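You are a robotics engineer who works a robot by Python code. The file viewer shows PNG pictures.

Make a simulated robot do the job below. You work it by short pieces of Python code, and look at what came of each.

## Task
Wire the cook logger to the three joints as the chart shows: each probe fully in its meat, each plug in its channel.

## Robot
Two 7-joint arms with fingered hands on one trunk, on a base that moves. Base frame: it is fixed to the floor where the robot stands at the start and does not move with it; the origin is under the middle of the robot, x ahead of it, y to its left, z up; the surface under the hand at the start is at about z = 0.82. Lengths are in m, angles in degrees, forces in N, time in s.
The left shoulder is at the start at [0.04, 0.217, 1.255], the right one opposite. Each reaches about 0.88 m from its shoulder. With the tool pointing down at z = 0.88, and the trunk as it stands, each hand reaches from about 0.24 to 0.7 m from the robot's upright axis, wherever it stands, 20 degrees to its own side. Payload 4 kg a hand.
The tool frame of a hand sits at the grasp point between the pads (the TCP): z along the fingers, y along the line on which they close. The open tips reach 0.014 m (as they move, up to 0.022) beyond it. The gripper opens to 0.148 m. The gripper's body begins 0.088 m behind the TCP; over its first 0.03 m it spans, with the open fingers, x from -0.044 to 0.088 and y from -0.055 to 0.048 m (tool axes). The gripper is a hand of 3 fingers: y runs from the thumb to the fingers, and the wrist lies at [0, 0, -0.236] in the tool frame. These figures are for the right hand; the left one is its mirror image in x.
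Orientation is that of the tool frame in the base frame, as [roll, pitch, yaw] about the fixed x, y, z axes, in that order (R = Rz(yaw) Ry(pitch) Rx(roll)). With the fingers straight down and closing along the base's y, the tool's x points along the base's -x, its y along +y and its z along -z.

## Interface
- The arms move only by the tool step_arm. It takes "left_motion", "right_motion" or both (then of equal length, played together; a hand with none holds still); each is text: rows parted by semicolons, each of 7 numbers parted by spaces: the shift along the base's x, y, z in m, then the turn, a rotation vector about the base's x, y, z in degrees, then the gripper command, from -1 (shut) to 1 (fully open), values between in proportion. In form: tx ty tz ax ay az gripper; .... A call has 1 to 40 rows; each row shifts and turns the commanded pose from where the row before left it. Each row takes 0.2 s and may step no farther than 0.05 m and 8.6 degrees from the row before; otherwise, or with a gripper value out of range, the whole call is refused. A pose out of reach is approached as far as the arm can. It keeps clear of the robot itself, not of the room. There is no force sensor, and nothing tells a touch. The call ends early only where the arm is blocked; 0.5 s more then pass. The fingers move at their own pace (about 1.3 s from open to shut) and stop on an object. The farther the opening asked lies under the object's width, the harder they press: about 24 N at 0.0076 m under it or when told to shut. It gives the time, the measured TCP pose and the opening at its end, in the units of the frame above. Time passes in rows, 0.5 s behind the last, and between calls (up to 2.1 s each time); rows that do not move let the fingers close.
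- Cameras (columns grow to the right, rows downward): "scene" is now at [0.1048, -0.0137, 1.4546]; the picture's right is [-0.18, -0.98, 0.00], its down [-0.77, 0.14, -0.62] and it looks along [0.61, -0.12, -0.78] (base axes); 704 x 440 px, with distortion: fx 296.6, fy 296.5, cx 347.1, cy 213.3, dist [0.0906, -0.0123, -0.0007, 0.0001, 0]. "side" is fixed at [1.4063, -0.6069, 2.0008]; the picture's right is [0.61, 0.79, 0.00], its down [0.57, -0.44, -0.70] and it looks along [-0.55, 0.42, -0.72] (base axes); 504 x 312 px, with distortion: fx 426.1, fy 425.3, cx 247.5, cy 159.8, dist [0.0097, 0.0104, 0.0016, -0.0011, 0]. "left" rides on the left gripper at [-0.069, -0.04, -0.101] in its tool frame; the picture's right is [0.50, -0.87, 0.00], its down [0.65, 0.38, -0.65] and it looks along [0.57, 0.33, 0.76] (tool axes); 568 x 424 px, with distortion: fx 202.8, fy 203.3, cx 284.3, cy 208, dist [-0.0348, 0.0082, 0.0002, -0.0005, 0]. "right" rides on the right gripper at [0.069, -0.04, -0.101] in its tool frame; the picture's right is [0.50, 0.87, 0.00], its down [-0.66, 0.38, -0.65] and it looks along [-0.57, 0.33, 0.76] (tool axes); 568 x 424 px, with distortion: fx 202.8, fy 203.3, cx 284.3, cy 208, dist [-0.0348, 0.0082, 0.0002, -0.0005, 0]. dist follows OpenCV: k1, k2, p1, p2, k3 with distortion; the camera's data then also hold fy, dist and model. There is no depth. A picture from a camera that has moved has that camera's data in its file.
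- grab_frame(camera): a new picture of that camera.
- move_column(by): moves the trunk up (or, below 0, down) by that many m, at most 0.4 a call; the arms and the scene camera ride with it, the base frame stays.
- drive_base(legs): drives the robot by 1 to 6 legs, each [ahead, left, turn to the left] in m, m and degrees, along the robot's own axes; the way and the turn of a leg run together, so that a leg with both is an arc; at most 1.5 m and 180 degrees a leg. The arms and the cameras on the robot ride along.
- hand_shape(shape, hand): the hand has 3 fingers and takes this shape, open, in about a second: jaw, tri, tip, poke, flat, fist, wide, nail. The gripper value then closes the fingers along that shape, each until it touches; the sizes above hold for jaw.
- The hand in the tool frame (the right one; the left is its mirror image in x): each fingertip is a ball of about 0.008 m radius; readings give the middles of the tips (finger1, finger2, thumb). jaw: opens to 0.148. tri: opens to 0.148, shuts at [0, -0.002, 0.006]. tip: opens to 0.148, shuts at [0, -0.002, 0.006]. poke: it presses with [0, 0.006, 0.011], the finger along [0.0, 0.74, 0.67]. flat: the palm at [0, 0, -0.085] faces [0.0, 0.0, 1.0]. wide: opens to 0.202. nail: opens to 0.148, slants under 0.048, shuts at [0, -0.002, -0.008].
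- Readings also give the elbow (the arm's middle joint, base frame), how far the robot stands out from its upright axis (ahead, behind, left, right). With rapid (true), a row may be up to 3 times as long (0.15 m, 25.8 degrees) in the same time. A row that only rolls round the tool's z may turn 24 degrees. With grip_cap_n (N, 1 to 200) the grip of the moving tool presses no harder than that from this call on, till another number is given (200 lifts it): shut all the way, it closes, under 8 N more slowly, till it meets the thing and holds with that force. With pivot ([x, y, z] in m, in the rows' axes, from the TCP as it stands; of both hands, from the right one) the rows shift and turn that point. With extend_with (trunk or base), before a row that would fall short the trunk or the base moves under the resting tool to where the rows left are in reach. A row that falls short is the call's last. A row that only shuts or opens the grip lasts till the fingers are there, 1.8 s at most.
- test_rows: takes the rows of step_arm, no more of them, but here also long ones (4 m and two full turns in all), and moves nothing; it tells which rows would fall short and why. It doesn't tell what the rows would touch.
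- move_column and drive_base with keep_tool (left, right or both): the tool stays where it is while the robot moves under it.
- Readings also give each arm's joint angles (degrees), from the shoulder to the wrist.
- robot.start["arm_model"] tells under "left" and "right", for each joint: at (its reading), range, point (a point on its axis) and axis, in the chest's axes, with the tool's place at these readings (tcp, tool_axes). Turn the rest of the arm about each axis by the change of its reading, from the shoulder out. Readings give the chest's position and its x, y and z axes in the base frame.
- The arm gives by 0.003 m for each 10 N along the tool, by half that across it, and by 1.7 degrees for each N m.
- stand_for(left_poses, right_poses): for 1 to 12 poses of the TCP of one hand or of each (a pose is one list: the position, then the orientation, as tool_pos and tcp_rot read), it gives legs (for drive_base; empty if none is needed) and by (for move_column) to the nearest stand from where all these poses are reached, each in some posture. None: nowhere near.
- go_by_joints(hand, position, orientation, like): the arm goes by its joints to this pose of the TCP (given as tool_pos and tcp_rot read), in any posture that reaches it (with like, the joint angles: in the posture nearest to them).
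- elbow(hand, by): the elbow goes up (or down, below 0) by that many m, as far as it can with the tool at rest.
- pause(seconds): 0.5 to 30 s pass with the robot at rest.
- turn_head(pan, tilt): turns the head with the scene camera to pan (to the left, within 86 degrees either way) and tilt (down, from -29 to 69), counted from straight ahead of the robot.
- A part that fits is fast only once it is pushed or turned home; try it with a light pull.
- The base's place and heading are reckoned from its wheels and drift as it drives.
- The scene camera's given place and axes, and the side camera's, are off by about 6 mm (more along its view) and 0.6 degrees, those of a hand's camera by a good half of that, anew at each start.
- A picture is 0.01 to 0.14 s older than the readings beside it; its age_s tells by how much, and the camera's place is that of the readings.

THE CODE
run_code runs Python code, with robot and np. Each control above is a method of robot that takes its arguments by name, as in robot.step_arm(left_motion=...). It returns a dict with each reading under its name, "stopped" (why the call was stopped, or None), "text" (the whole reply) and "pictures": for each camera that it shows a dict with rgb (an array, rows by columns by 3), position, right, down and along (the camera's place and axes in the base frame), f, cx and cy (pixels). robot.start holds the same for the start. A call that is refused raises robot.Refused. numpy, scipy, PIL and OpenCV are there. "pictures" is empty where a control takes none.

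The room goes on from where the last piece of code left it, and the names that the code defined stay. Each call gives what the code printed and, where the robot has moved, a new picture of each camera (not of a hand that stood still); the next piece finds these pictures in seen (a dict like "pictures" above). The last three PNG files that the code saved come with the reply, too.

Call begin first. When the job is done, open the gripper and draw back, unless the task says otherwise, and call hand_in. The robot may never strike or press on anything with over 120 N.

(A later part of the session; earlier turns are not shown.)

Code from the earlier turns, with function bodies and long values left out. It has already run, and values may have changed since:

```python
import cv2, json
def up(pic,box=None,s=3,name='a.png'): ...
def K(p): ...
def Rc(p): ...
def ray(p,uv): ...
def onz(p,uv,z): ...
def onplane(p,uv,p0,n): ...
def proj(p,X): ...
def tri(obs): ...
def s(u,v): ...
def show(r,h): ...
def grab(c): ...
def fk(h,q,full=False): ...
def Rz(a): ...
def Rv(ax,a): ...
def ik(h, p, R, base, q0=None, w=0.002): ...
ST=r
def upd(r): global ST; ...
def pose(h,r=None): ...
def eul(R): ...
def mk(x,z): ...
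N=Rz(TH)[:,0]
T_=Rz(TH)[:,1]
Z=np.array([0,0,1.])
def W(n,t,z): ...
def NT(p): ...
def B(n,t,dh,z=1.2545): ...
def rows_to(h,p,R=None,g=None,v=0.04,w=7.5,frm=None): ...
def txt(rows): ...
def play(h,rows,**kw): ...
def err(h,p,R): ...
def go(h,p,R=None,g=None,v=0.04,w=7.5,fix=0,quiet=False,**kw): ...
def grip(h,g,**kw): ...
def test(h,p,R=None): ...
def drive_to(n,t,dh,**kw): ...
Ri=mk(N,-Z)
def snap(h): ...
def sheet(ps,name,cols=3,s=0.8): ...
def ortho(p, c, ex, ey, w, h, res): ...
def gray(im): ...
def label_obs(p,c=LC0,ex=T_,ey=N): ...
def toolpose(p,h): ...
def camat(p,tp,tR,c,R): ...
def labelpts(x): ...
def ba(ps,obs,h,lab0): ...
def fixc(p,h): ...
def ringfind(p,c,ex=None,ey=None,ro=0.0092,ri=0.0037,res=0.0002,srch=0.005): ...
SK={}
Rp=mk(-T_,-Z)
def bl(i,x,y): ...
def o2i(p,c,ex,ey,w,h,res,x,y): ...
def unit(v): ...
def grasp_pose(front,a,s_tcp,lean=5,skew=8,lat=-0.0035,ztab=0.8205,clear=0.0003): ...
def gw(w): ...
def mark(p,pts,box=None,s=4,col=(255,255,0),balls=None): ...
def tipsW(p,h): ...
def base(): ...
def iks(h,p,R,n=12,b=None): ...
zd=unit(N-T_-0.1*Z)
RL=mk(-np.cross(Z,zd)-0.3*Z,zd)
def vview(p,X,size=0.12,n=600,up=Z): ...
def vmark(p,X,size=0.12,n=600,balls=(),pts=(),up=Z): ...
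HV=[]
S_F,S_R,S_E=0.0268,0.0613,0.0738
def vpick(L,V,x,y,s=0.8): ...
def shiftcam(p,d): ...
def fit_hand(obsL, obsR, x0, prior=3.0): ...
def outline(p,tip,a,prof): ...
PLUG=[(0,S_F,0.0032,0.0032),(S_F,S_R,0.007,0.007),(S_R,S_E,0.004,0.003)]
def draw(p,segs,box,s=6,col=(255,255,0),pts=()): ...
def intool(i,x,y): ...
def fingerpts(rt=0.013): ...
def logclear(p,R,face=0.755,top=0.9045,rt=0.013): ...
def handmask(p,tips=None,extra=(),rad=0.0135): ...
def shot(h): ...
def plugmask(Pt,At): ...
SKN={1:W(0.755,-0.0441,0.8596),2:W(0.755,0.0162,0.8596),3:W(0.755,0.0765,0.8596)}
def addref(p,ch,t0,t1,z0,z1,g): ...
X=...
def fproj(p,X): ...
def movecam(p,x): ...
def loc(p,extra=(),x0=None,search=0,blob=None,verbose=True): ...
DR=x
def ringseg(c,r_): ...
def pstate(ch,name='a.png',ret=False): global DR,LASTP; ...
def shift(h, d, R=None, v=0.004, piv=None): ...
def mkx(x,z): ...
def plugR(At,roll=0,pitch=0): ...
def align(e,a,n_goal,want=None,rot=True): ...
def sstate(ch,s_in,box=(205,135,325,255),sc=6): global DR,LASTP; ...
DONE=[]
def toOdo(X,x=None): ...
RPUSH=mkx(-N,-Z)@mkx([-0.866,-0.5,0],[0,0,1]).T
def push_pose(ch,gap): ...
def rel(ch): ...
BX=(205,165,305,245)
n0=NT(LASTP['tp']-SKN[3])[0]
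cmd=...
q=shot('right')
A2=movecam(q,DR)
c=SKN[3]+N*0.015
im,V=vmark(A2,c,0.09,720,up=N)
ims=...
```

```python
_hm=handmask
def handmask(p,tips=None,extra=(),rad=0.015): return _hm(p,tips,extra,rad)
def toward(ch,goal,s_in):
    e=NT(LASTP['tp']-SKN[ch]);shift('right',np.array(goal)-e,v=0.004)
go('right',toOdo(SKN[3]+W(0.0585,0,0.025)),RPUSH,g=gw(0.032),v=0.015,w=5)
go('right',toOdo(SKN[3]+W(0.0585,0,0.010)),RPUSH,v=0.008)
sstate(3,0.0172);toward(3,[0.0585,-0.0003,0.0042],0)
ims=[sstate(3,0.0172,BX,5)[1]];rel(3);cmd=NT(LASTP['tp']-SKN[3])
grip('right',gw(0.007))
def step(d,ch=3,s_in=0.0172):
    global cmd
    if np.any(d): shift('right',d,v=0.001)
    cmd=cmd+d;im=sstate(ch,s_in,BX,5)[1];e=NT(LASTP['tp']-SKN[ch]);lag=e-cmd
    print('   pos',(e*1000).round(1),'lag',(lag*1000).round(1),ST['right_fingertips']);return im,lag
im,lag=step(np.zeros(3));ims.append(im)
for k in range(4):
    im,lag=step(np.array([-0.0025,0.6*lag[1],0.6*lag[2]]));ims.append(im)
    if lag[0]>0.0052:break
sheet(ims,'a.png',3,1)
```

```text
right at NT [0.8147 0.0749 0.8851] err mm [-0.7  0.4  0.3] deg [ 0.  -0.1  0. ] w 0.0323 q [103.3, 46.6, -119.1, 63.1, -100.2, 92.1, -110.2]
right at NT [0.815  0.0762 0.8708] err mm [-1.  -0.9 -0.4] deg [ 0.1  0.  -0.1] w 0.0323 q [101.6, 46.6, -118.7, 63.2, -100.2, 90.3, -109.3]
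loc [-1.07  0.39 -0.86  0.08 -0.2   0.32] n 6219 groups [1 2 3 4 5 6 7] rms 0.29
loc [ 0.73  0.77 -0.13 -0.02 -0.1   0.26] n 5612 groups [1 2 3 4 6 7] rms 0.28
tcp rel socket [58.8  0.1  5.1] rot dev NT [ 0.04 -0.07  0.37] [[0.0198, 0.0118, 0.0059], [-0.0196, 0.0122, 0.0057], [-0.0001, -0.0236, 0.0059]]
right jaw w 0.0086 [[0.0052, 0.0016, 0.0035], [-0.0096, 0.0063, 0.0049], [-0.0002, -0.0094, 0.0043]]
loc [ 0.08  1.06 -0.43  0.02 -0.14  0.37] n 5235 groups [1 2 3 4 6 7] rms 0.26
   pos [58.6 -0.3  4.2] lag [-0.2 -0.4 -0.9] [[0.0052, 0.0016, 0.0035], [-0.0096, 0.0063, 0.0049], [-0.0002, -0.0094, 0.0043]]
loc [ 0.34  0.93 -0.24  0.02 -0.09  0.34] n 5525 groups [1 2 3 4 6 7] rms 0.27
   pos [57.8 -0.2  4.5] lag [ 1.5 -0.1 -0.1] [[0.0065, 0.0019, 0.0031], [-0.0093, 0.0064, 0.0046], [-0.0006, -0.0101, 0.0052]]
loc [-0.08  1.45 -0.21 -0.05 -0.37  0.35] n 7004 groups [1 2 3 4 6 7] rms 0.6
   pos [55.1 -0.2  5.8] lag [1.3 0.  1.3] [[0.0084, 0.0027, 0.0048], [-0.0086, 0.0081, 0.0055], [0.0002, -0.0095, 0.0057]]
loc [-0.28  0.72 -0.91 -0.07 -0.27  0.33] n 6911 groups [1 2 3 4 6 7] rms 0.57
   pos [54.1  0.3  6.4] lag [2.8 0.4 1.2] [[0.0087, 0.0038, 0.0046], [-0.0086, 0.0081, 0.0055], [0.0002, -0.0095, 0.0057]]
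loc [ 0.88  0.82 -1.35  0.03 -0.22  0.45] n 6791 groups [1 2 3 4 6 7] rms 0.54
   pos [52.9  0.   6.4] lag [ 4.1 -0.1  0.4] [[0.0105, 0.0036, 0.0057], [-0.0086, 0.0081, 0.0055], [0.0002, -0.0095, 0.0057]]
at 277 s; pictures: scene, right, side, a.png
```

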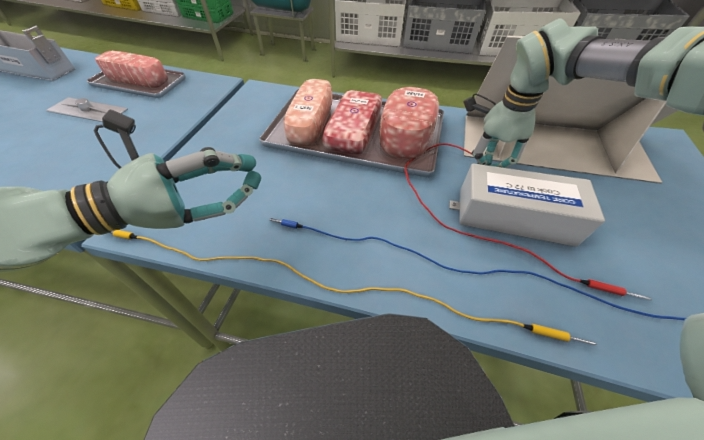

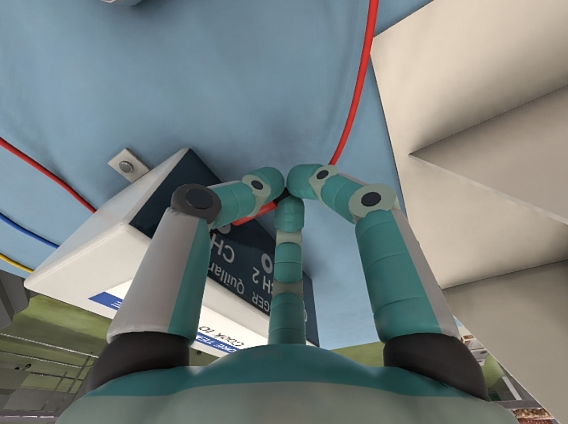

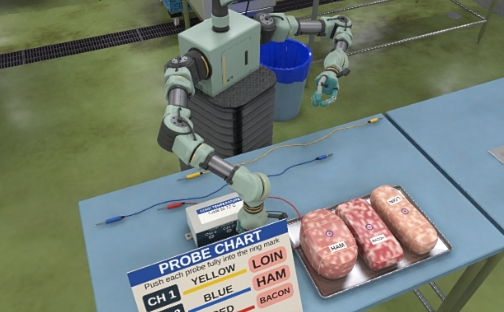

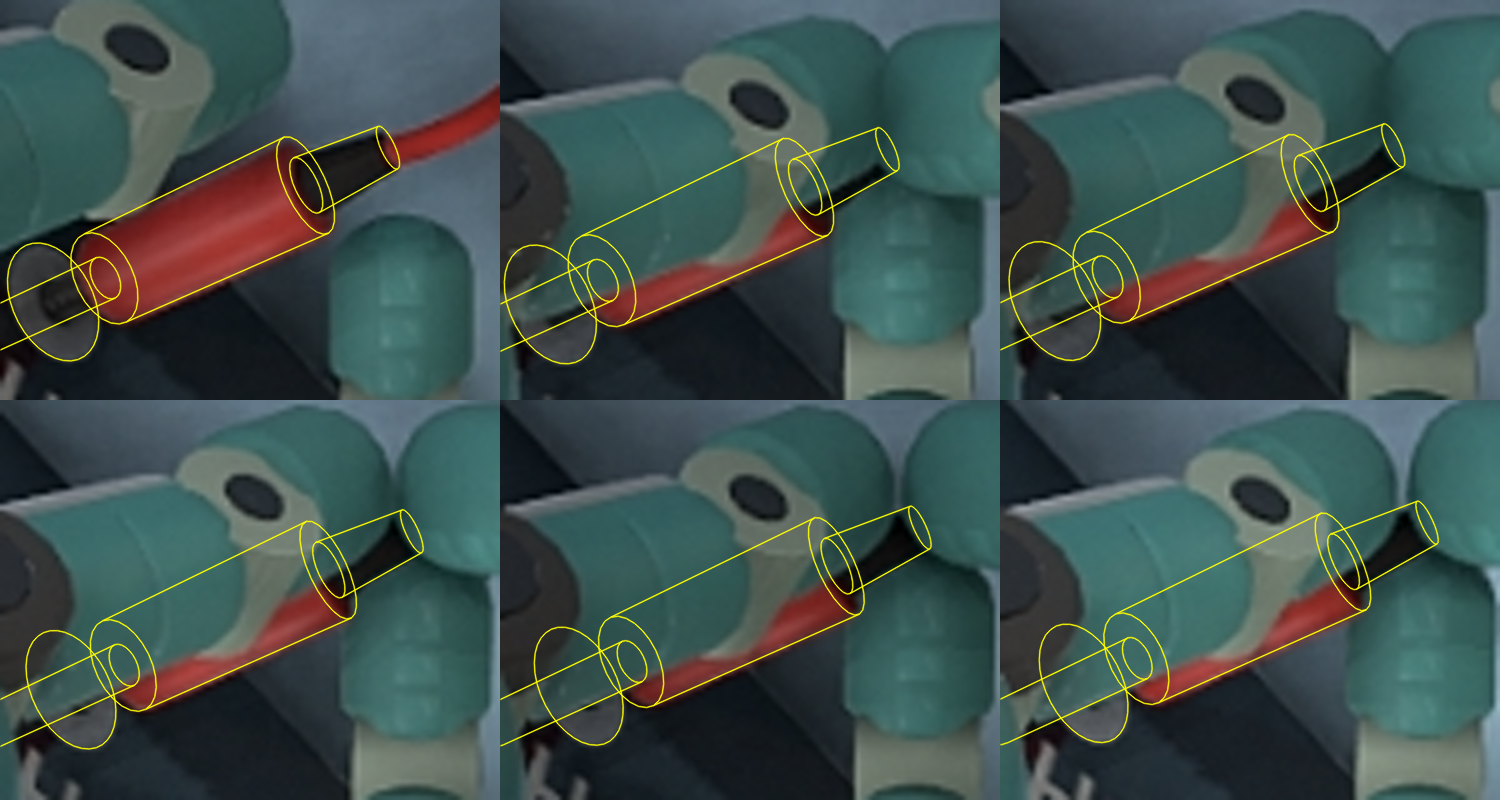

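```python
ims=[]
for k in range(2):
    im,lag=step(np.array([-0.0015,0.5*lag[1],0.5*lag[2]]));ims.append(im)
    if lag[0]>0.0062:break
im,lag=step(np.array([lag[0]+0.002,0,0]));ims.append(im)
im,lag=step(np.array([lag[0],0.5*lag[1],0.5*lag[2]]));ims.append(im)
for k in range(3):
    im,lag=step(np.array([0.001,0,0]));ims.append(im)
sheet(ims,'a.png',3,1)
```

```text
loc [-0.09 -0.28 -0.49  0.02 -0.31  0.41] n 6738 groups [1 2 3 4 6 7] rms 0.51
   pos [52.4 -0.4  7.1] lag [ 5.2 -0.5  0.9] [[0.0102, 0.0048, 0.006], [-0.0086, 0.0081, 0.0055], [0.0002, -0.0095, 0.0057]]
loc [ 0.22  0.75  0.16  0.01 -0.16  0.39] n 7200 groups [1 2 3 4 6 7] rms 0.59
   pos [50.9 -0.1  7.2] lag [5.1 0.  0.6] [[0.0102, 0.0048, 0.006], [-0.0091, 0.0094, 0.0069], [0.0001, -0.0085, 0.0067]]
loc [-0.23  0.96 -0.69  0.04 -0.22  0.4 ] n 6208 groups [1 2 3 4 6 7] rms 0.36
   pos [52.3 -0.1  7. ] lag [-0.5  0.   0.4] [[0.009, 0.0046, 0.0057], [-0.0102, 0.0085, 0.0072], [0.0002, -0.0105, 0.0056]]
loc [-0.17  1.02 -0.77  0.06 -0.23  0.4 ] n 6178 groups [1 2 3 4 6 7] rms 0.38
   pos [52.4 -0.1  6.9] lag [0.1 0.1 0.1] [[0.009, 0.0046, 0.0057], [-0.0102, 0.0085, 0.0072], [0.0002, -0.0105, 0.0056]]
loc [ 0.48  0.86 -0.39  0.09 -0.2   0.36] n 6179 groups [1 2 3 4 6 7] rms 0.38
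   pos [52.8  0.   6.9] lag [-0.5  0.2  0.1] [[0.0092, 0.0029, 0.0051], [-0.0102, 0.0085, 0.0072], [0.0002, -0.0105, 0.0056]]
loc [-0.11  0.    0.1   0.03 -0.2   0.28] n 4759 groups [1 2 3 4 6 7] rms 0.3
   pos [54.1 -0.2  6.9] lag [-0.2 -0.   0.1] [[0.0081, 0.002, 0.0047], [-0.0114, 0.0072, 0.007], [0.0002, -0.0105, 0.0056]]
loc [-0.08 -0.02  0.09  0.03 -0.22  0.27] n 4827 groups [1 2 3 4 6 7] rms 0.29
   pos [54.2 -0.2  6.9] lag [-1.1 -0.1  0.1] [[0.0081, 0.002, 0.0047], [-0.0114, 0.0072, 0.007], [0.0002, -0.0105, 0.0056]]
at 283 s; pictures: scene, side, a.png
```

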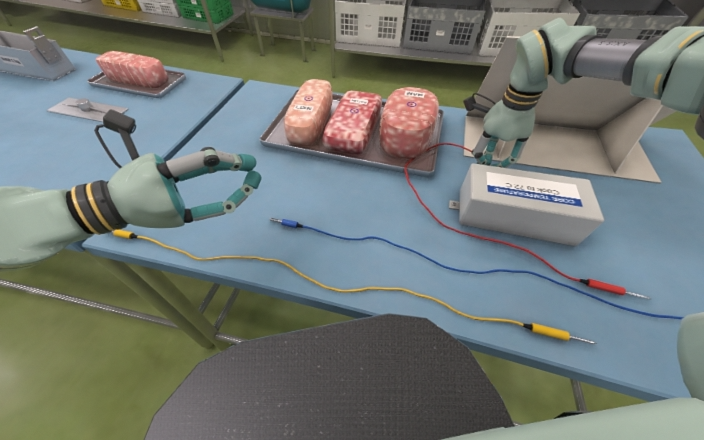

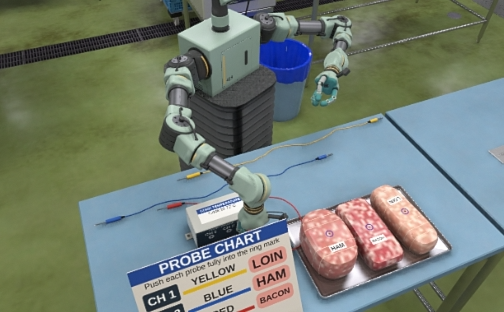

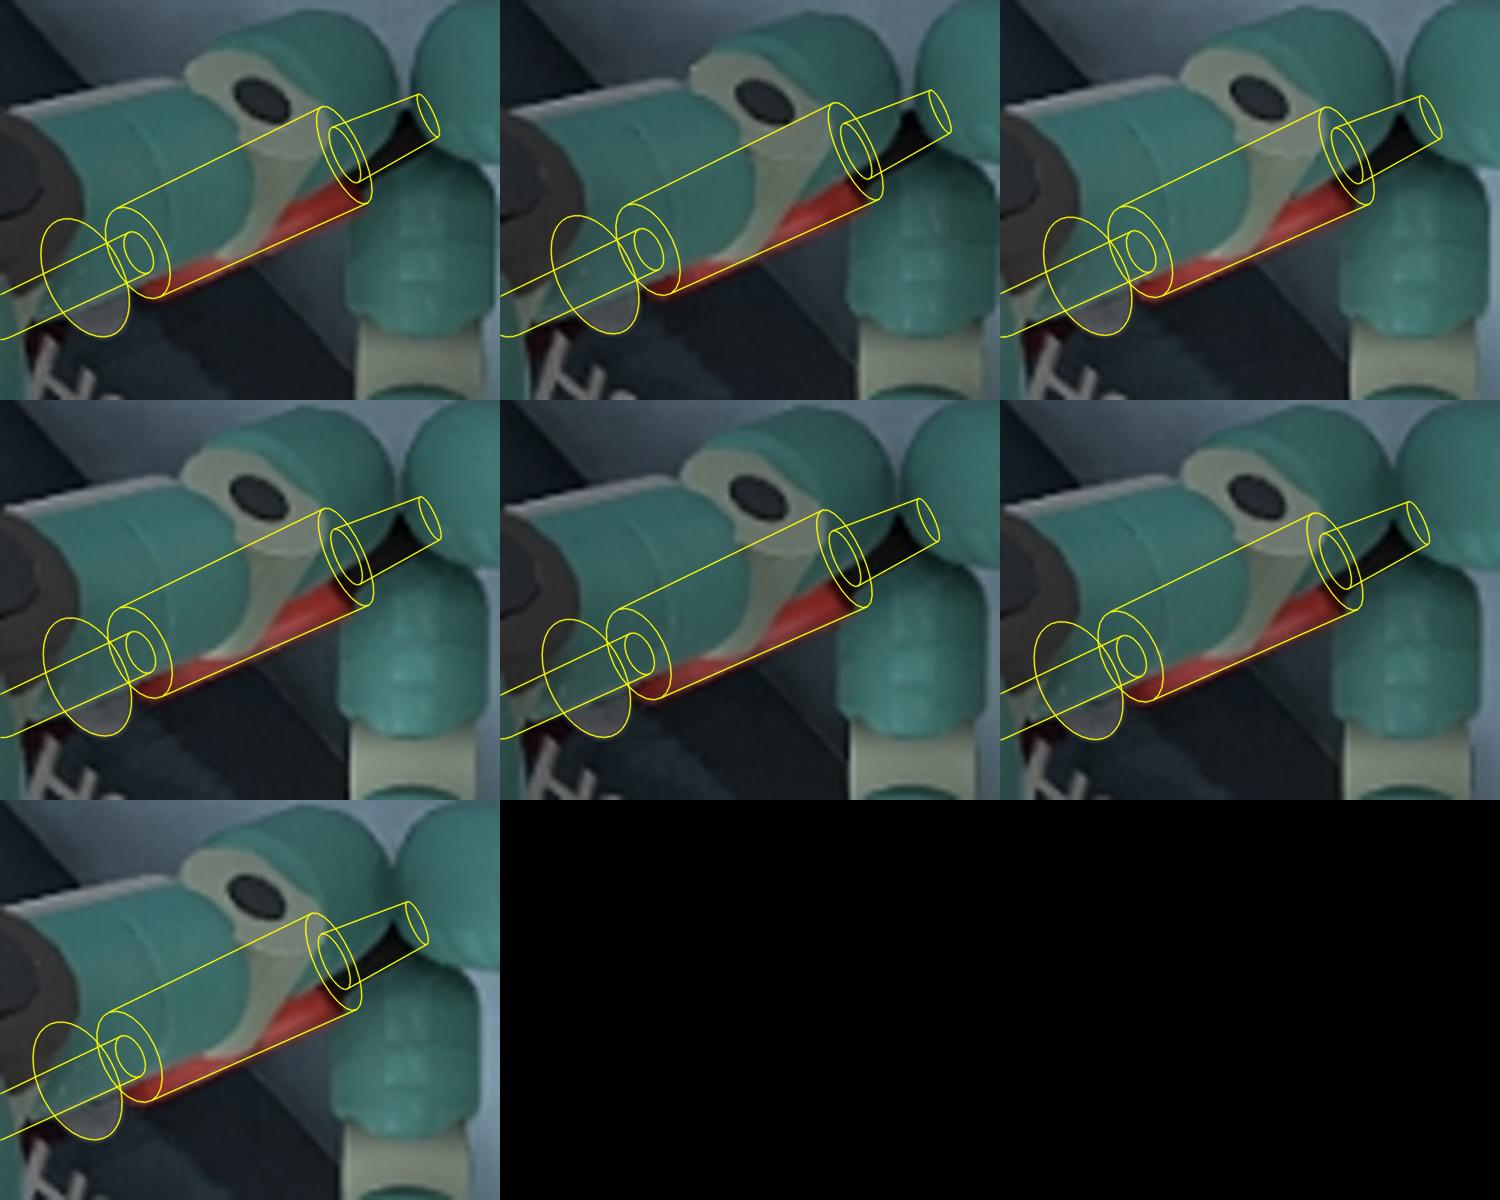

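```python
im,lag=step(np.array([-0.003,0,0]))
grip('right',gw(0.034))
shift('right',[0.004,0,0.02],v=0.005)
ims=sstate(3,0.0172);DONE.append(3);sheet(ims,'b.png',2,0.8)
go('right',W(0.78,0.08,0.98),Ri,v=0.02)
pl_,Rl_=pose('left');go('left',pl_+W(-0.03,0.26,0.05),Rl_)
go('right',W(0.64,0.25,0.98),Rz(-45)@Ri)
c=W(0.5535,0.48,0.8275)
BV=[]
for yaw,tt in [(50,(-0.03,0.02,0.075)),(0,(0.0,0.0,0.05))]:
    R=Rz(yaw)@Rp;go('right',c-R@np.array(tt),R,g=0.0);BV.append(shot('right'))
sheet([ortho(p,c,-T_,-N,700,300,0.0002) for p in BV],'a.png',2,1)
```

```text
loc [ 0.21  0.58 -0.39  0.06 -0.15  0.37] n 5567 groups [1 2 3 4 6 7] rms 0.29
   pos [53.1  0.   6.8] lag [0.8 0.2 0. ] [[0.0084, 0.0031, 0.0052], [-0.01, 0.0074, 0.0071], [0.0002, -0.0105, 0.0056]]
right jaw w 0.0354 [[0.0242, 0.0136, 0.0058], [-0.0226, 0.0125, 0.0065], [0.0, -0.0251, 0.0055]]
loc [ 0.16  0.67 -0.25 -0.01 -0.09  0.46] n 7910 groups [1 2 3 4 5 6] rms 0.33
right at NT [0.7813 0.0779 0.9798] err mm [-1.3  2.1  0.2] deg [ 0.2  0.4 -0.2] w 0.0345 q [115.9, 49.9, -119.4, 73.7, -104.6, 103.6, -78.8]
left at NT [0.446  0.7384 1.0955] err mm [-0.5 -0.1  0.7] deg [ 0.1 -0.   0. ] w 0.0069 q [55.5, 70.6, -44.4, 84.9, -43.6, 74.2, -112.3]
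right at NT [0.6416 0.25   0.9783] err mm [-1.6 -0.   1.7] deg [-0.4 -0.   0.4] w 0.0345 q [110.9, 39.3, -105.0, 100.0, -106.7, 103.1, 6.1]
right at NT [0.5889 0.4753 0.906 ] err mm [ 0.5  0.8 -3.5] deg [ 0.6 -0.2 -0.2] w 0.074 q [99.2, 4.4, -103.1, 71.9, -107.5, 98.0, 10.3]
right at NT [0.5536 0.4817 0.874 ] err mm [-0.1 -1.7  3.5] deg [0.  0.1 0.1] w 0.074 q [93.9, 4.4, -99.2, 78.8, -114.9, 98.4, 68.8]
at 297 s; pictures: scene, right, left, side, b.png, a.png
```

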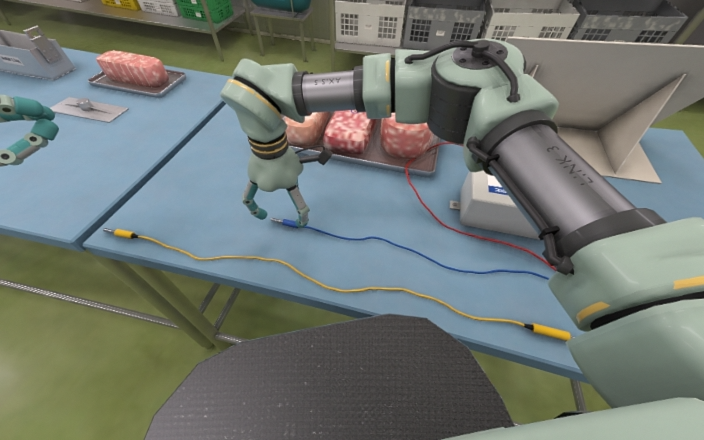

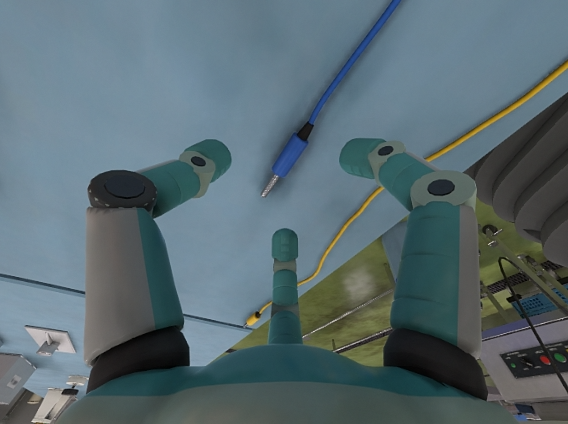

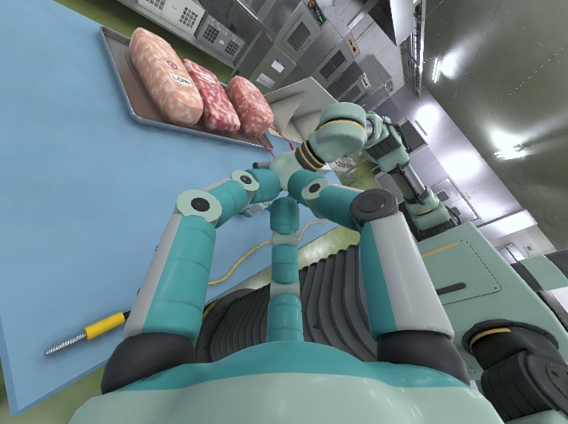

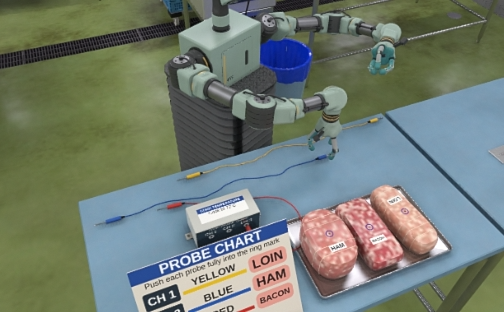

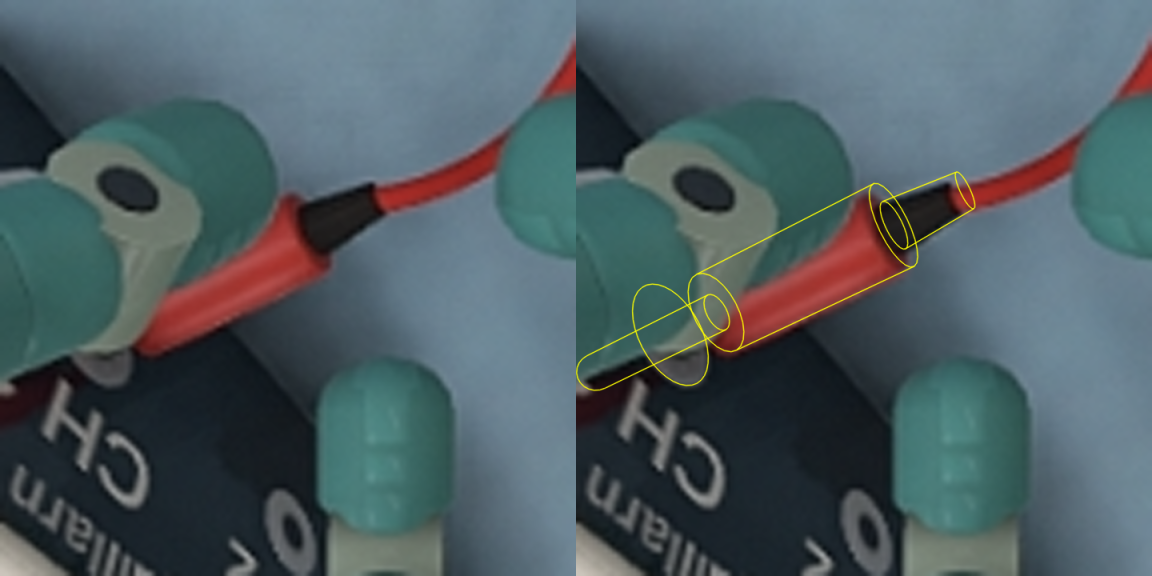

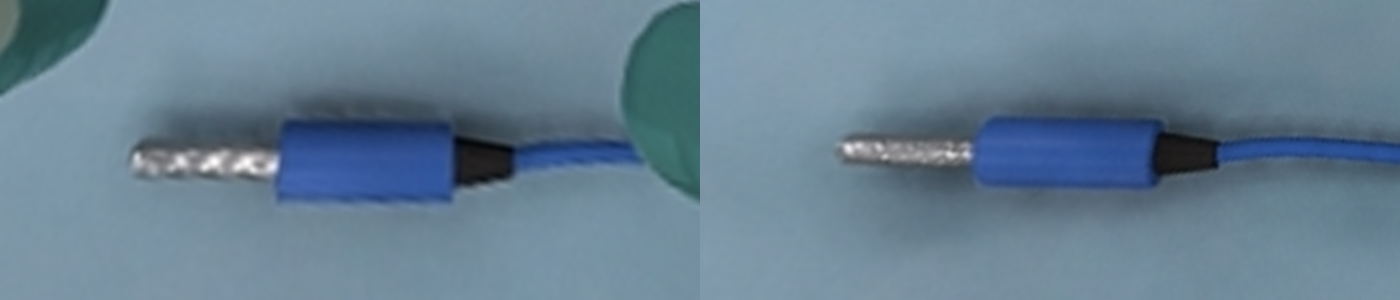

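```python
def shot(h,settle=True):
    if settle: upd(robot.pause(seconds=0.5))
    p=fixc(snap(h),h);p['tips']=np.array(ST[h+'_fingertips']);return p
for p in BV: print(p['tR'].T@(p['position']-p['tp']),NT(p['position']))
BV=[shot('right')];print(NT(pose('right')[0]),ST['chest position'])
for yaw,tt in [(40,(-0.02,0.01,0.05)),(-20,(-0.02,0.01,0.04))]:
    R=Rz(yaw)@Rp;go('right',c-R@np.array(tt),R,g=0.0,v=0.02,w=5);BV.append(shot('right'));print(NT(pose('right')[0]))
sheet([ortho(p,c,-T_,-N,700,300,0.0002) for p in BV],'a.png',2,1)
```

```text
[ 0.0668 -0.0393 -0.0996] [0.6643 0.4644 1.0063]
[ 0.0668 -0.0393 -0.0996] [0.592  0.4144 0.9741]
[0.5537 0.4814 0.874 ] [0.1593, 0.1942, 1.129]
right at NT [0.5728 0.47   0.8787] err mm [ 1.2  1.1 -1.2] deg [-0.4 -0.1 -0.2] w 0.074 q [96.5, 6.1, -102.9, 77.8, -109.6, 94.6, 26.4]
[0.5728 0.47   0.8788]
right at NT [0.5572 0.4576 0.8682] err mm [-1.1  0.2 -0.7] deg [ 0.1 -0.2  0. ] w 0.074 q [92.5, 8.1, -98.2, 83.3, -117.1, 99.2, 89.2]
[0.5569 0.4573 0.8679]
at 304 s; pictures: scene, right, side, a.png
```

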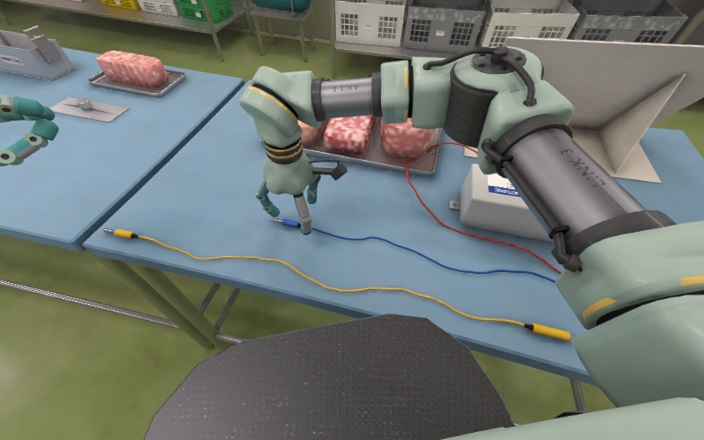

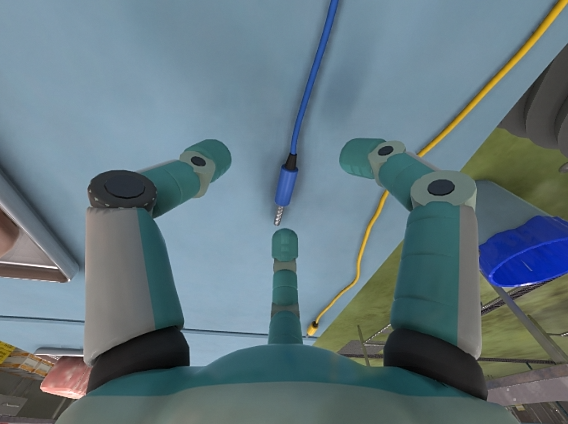

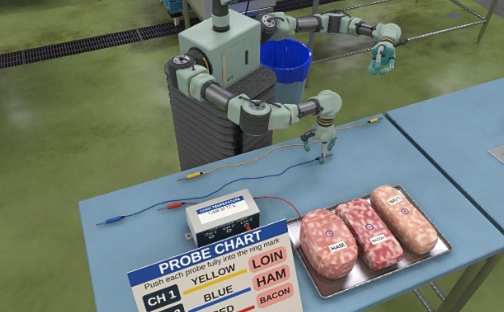

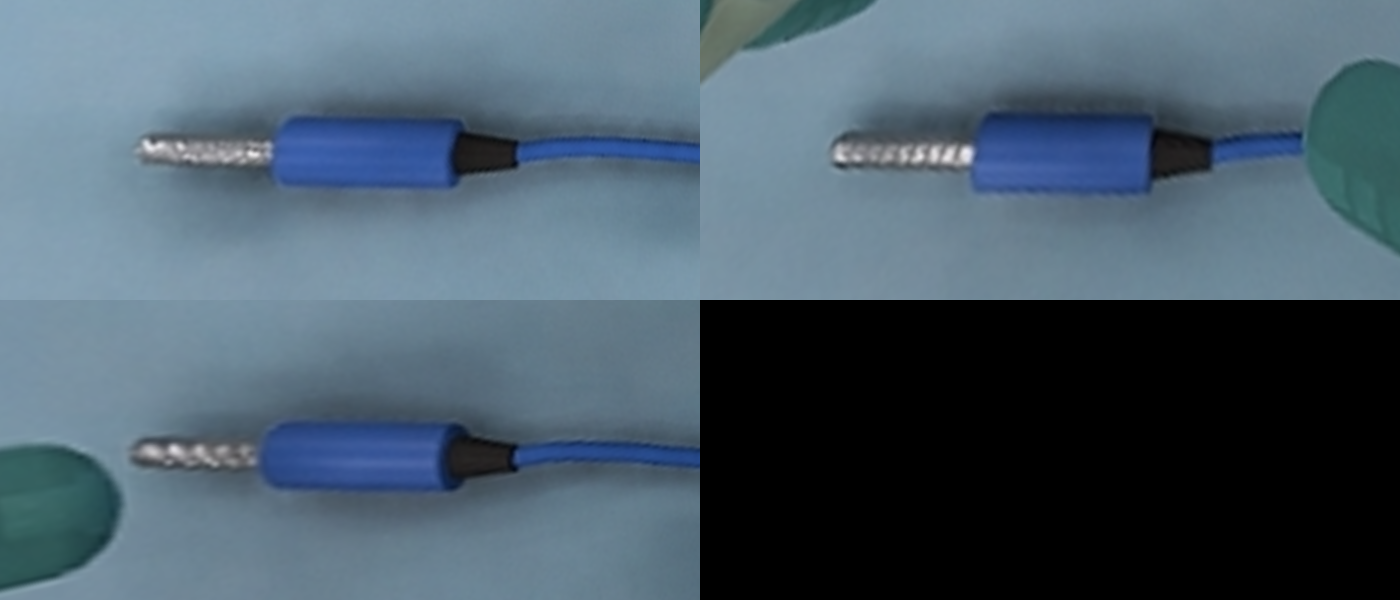

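```python
def o2w(c,x,y,ex=-T_,ey=-N,w=700,h=300,res=0.0002): return c+ex*(x-(w-1)/2)*res+ey*(y-(h-1)/2)*res
def pick(front,a,s_tcp,lean=6,cap=13,prof=None,tipd=S_F,ztab=0.8205,w0=0.04,**kw):
    prof=prof or PLUG
    gp,gR=grasp_pose(front,a,s_tcp,lean,ztab=ztab,**kw)
    go('right',gp+[0,0,0.02],gR,g=gw(w0),v=0.015,w=5)
    go('right',gp+[0,0,0.006],gR,v=0.007)
    go('right',gp,gR,v=0.004)
    p1=shot('right');box=(205,130,365,260)
    m1=draw(p1,outline(p1,front+a*tipd,a,prof),box,4)
    grip('right',-1,grip_cap_n=cap)
    p2=shot('right');m2=draw(p2,outline(p2,front+a*tipd,a,prof),box,4)
    shift('right',[0,0,0.02],v=0.005)
    p3=shot('right');show(ST,'right');m3=mark(p3,[],box,4)
    sheet([m1,m2,m3],'a.png',2,1)
    return gp,gR,p2['tR'].T@(front+a*tipd-p2['tp']),p2['tR'].T@a
front=o2w(c,280,153.5);a=unit(o2w(c,150,152)-o2w(c,515,156))
gp,gR,Pt0,At0=pick(front,a,0.028);print(Pt0,At0)
```

```text
right at NT [0.548  0.4659 0.8571] err mm [ 0.9 -0.6 -0.5] deg [-0.2 -0.   0.3] w 0.0387 q [91.1, 10.9, -98.4, 89.2, -117.2, 90.2, 69.8]
right at NT [0.5491 0.4647 0.8413] err mm [-0.3  0.6  1.3] deg [ 0.3  0.  -0.1] w 0.0387 q [89.9, 10.6, -99.3, 88.5, -117.9, 89.4, 69.4]
right at NT [0.5484 0.4628 0.8376] err mm [ 0.5  2.5 -1. ] deg [-0.1 -0.  -0.2] w 0.0384 q [89.4, 10.8, -99.2, 88.5, -118.1, 88.9, 69.6]
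right jaw w 0.0136 [[0.0095, 0.0065, 0.0057], [-0.0111, 0.0077, 0.005], [-0.0004, -0.0165, 0.0058]]
right jaw w 0.0125 [[0.0056, 0.0053, 0.0052], [-0.0087, 0.0046, 0.0043], [-0.0007, -0.0153, 0.0053]]
[-0.0534 -0.0125  0.0146] [-0.9843 -0.1407  0.1068]
at 313 s; pictures: scene, right, side, a.png
```

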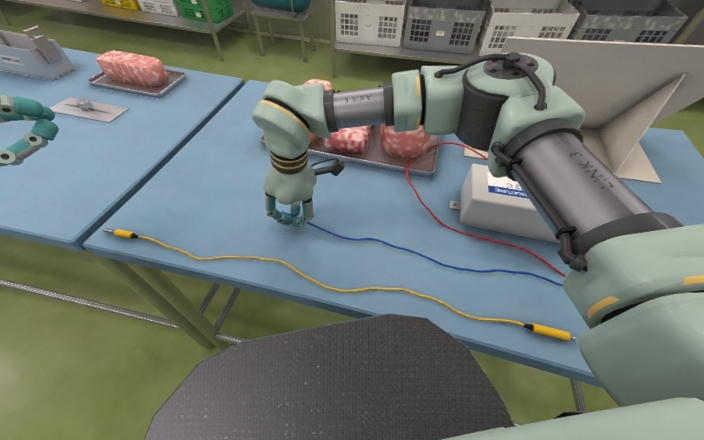

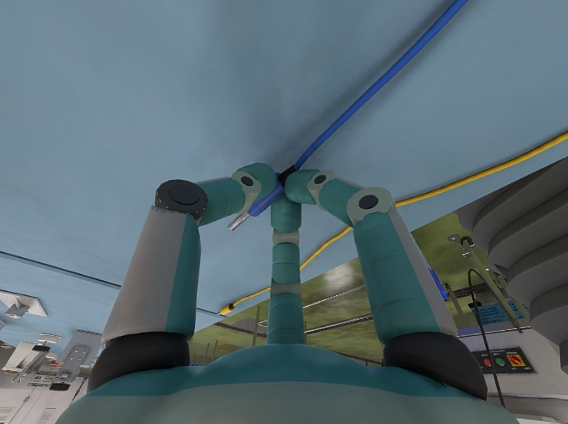

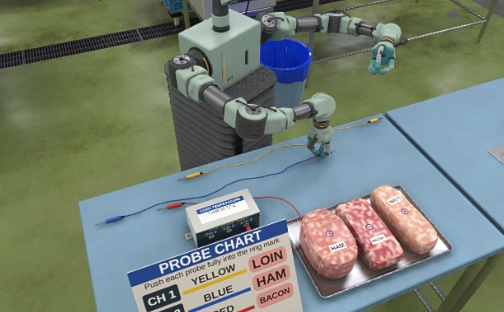

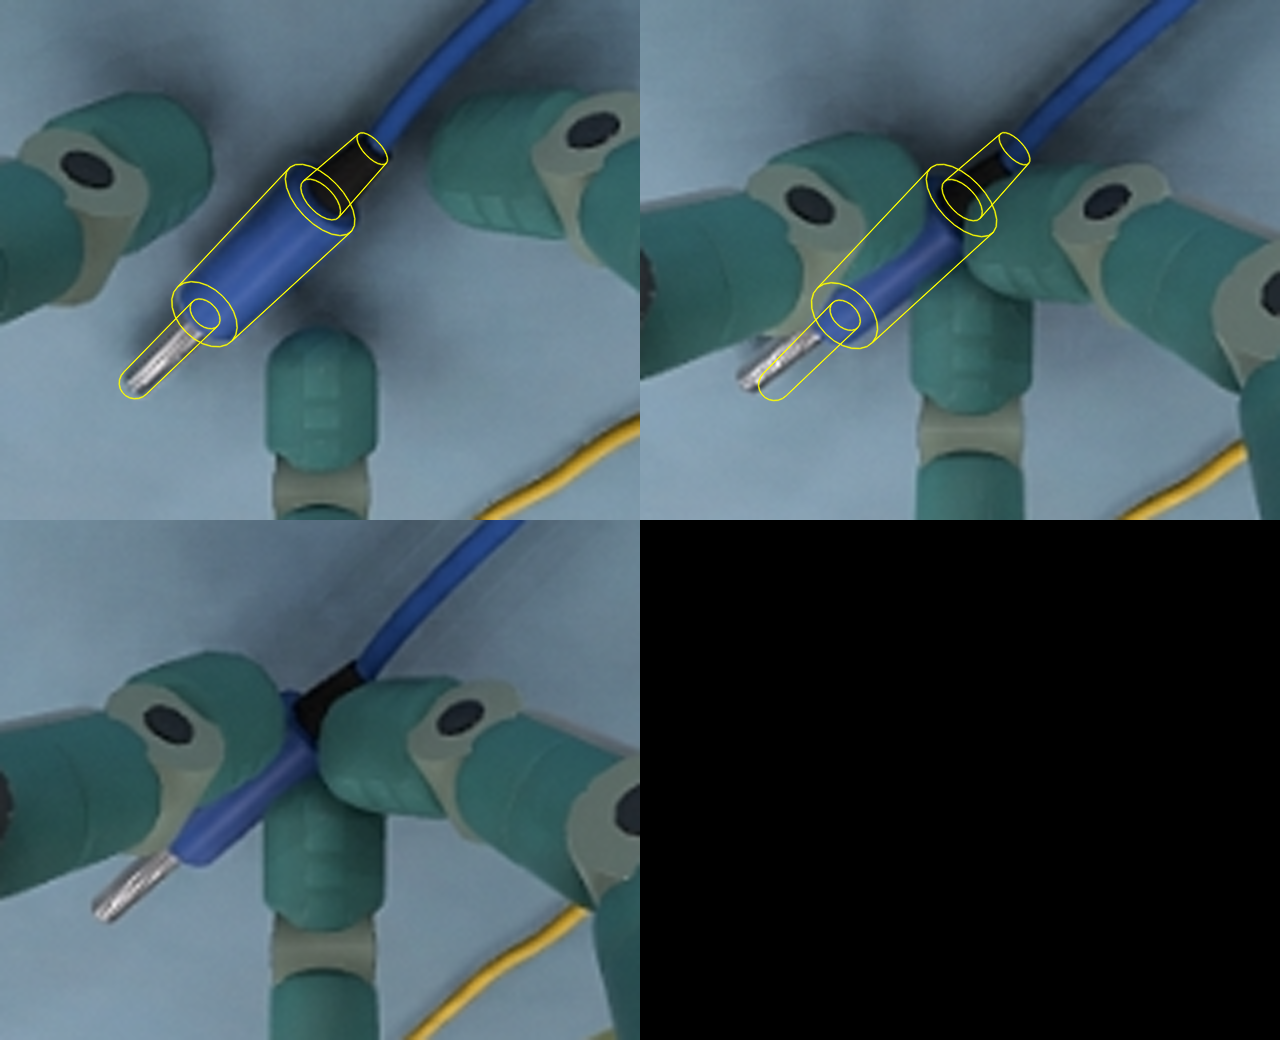

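```python
def inspect(R0,yaws=(-40,45,130),size=0.13,n=650,at=None):
    global HV,X
    bt=NT([*ST['robot x, y, heading'][:2],0])[1]
    p0=W(0.62,bt+0.127,0.96) if at is None else at
    go('right',p0,Rz(yaws[0])@R0,v=0.015,w=5);X=p0-Z*0.006
    pL=X-RL@np.array([-0.025,-0.015,0.075])
    go('left',pL-0.07*zd+[0,0,0.02],RL,g=-0.9,quiet=True);go('left',pL,RL,v=0.02)
    HV=[];ims=[]
    for yaw in yaws:
        go('right',p0,Rz(yaw)@R0,w=6,quiet=True)
        L=shot('left');Rr=shot('right',False);im,V=vmark(L,X,size,n);HV.append((L,Rr,V));ims.append(im)
    ims.append(mark(Rr,[],(215,140,345,270),5));show(ST,'right')
    go('left',pL-0.12*zd+[0,0,0.10],RL,quiet=True)
    sheet(ims,'a.png',2,1)
inspect(gR)
```

```text
right at NT [0.6195 0.3476 0.9609] err mm [ 0.5  0.7 -0.9] deg [ 0.  -0.1  0.1] w 0.0125 q [101.5, 28.7, -94.4, 98.6, -116.4, 102.9, 95.3]
left at NT [0.5533 0.3878 0.9374] err mm [-1.2  0.6  0.4] deg [-0.2  0.   0. ] w 0.0069 q [65.5, 42.1, -92.1, 116.8, -51.6, -9.0, -75.0]
right jaw w 0.0124 [[0.0056, 0.0053, 0.0052], [-0.0087, 0.0046, 0.0043], [0.0, -0.0154, 0.0053]]
at 331 s; pictures: scene, right, left, side, a.png
```

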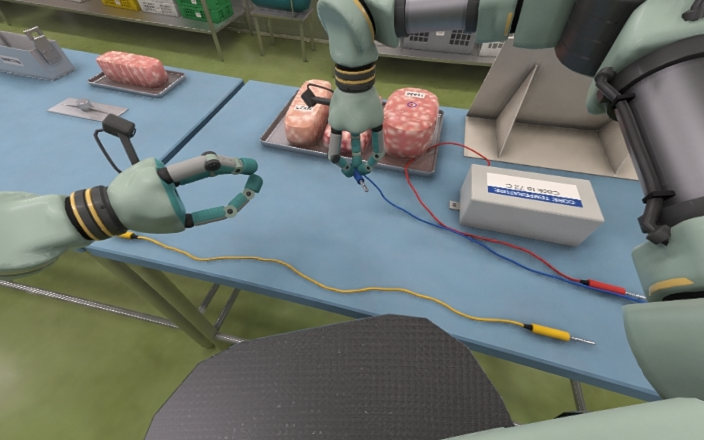

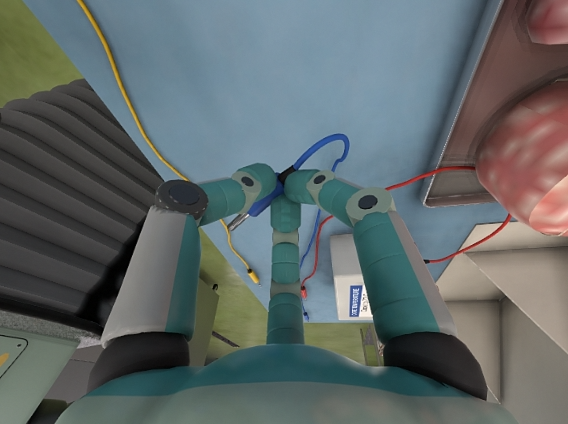

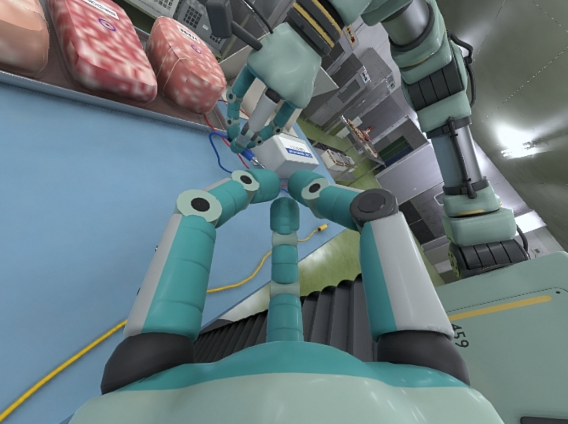

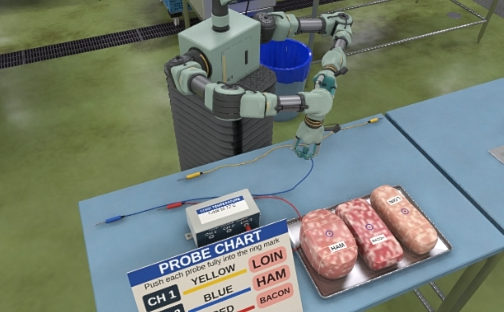

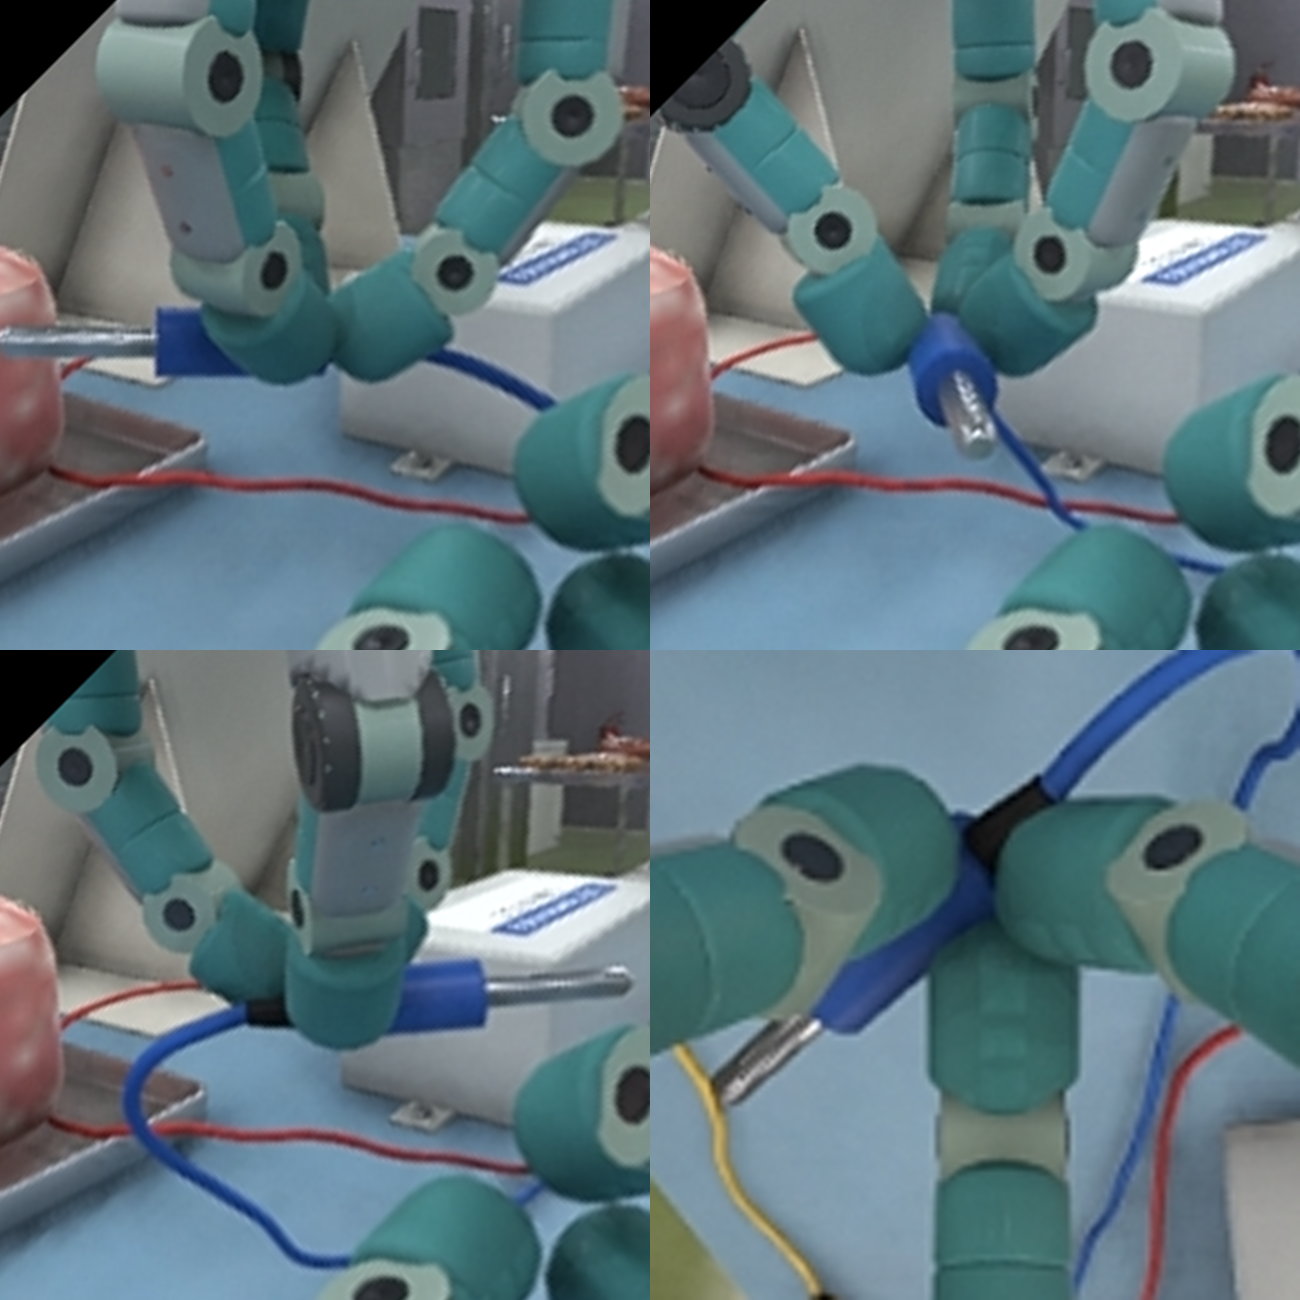

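```python
def fit_from(pk,rk,x0,prof,box=(215,140),sc=5,prior=1.0):
    oL=[(HV[i][0],HV[i][1],s_,vpick(HV[i][0],HV[i][2],x,y,1.0)) for i in pk for s_,x,y in pk[i]]
    Rr=HV[-1][1];oR=[(Rr,s_,np.array([box[0]+(x+.5)/sc-.5,box[1]+(y+.5)/sc-.5])) for s_,x,y in rk]
    Pt,At,dl=fit_hand(oL,oR,list(x0)+[0,0,0],prior);ims=[]
    for L,Rr,V in HV:
        L=shiftcam(L,L['tR']@dl*1e-3);uv=proj(L,X).astype(int)
        ims.append(cv2.resize(draw(L,outline(L,Rr['tp']+Rr['tR']@Pt,Rr['tR']@At,prof),(uv[0]-90,uv[1]-90,uv[0]+90,uv[1]+90),4),(650,650)))
    ims.append(cv2.resize(draw(Rr,outline(Rr,Rr['tp']+Rr['tR']@Pt,Rr['tR']@At,prof),(210,150,315,255),6),(650,650)))
    sheet(ims,'a.png',2,1);return Pt,At
Pt,At=fit_from({0:[(S_F,157,342)],1:[(0,321,432),(S_F,307,384)],2:[(0,617,331),(S_F,485,342),(S_E,247,363)]},[(0,81,437),(S_E,398,139)],[-53,-15,12,-0.2,0.05],PLUG)
for roll in (0,10,20):
    R=plugR(At,roll)
    print(roll,[(dep,round(1000*float(logclear(SK[2]-N*(dep*1e-3-0.0032)-R@Pt,R,rt=0.011)),1)) for dep in (12,16,20,24)])
```

```text
x [-55.9437 -17.7927  12.4083  -0.2094   0.0296   0.5868   0.2809  -1.0469] sd [0.2407 0.202  0.3637 0.0048 0.0065 0.3003 0.3628 0.8003] res [ 0.6  0.3 -1.   1.3 -1.5 -0.6  3.1 -1.8  0.4  0.7 -0.9  0.2 -1.1  0.7 -0.8 -1.5  0.8  1.  -1.1]
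0 [(12, 7.1), (16, 3.4), (20, -0.2), (24, -4.1)]
10 [(12, 9.1), (16, 5.4), (20, 1.6), (24, -2.2)]
20 [(12, 10.3), (16, 6.6), (20, 3.0), (24, -0.9)]
at 331 s; pictures: a.png
```

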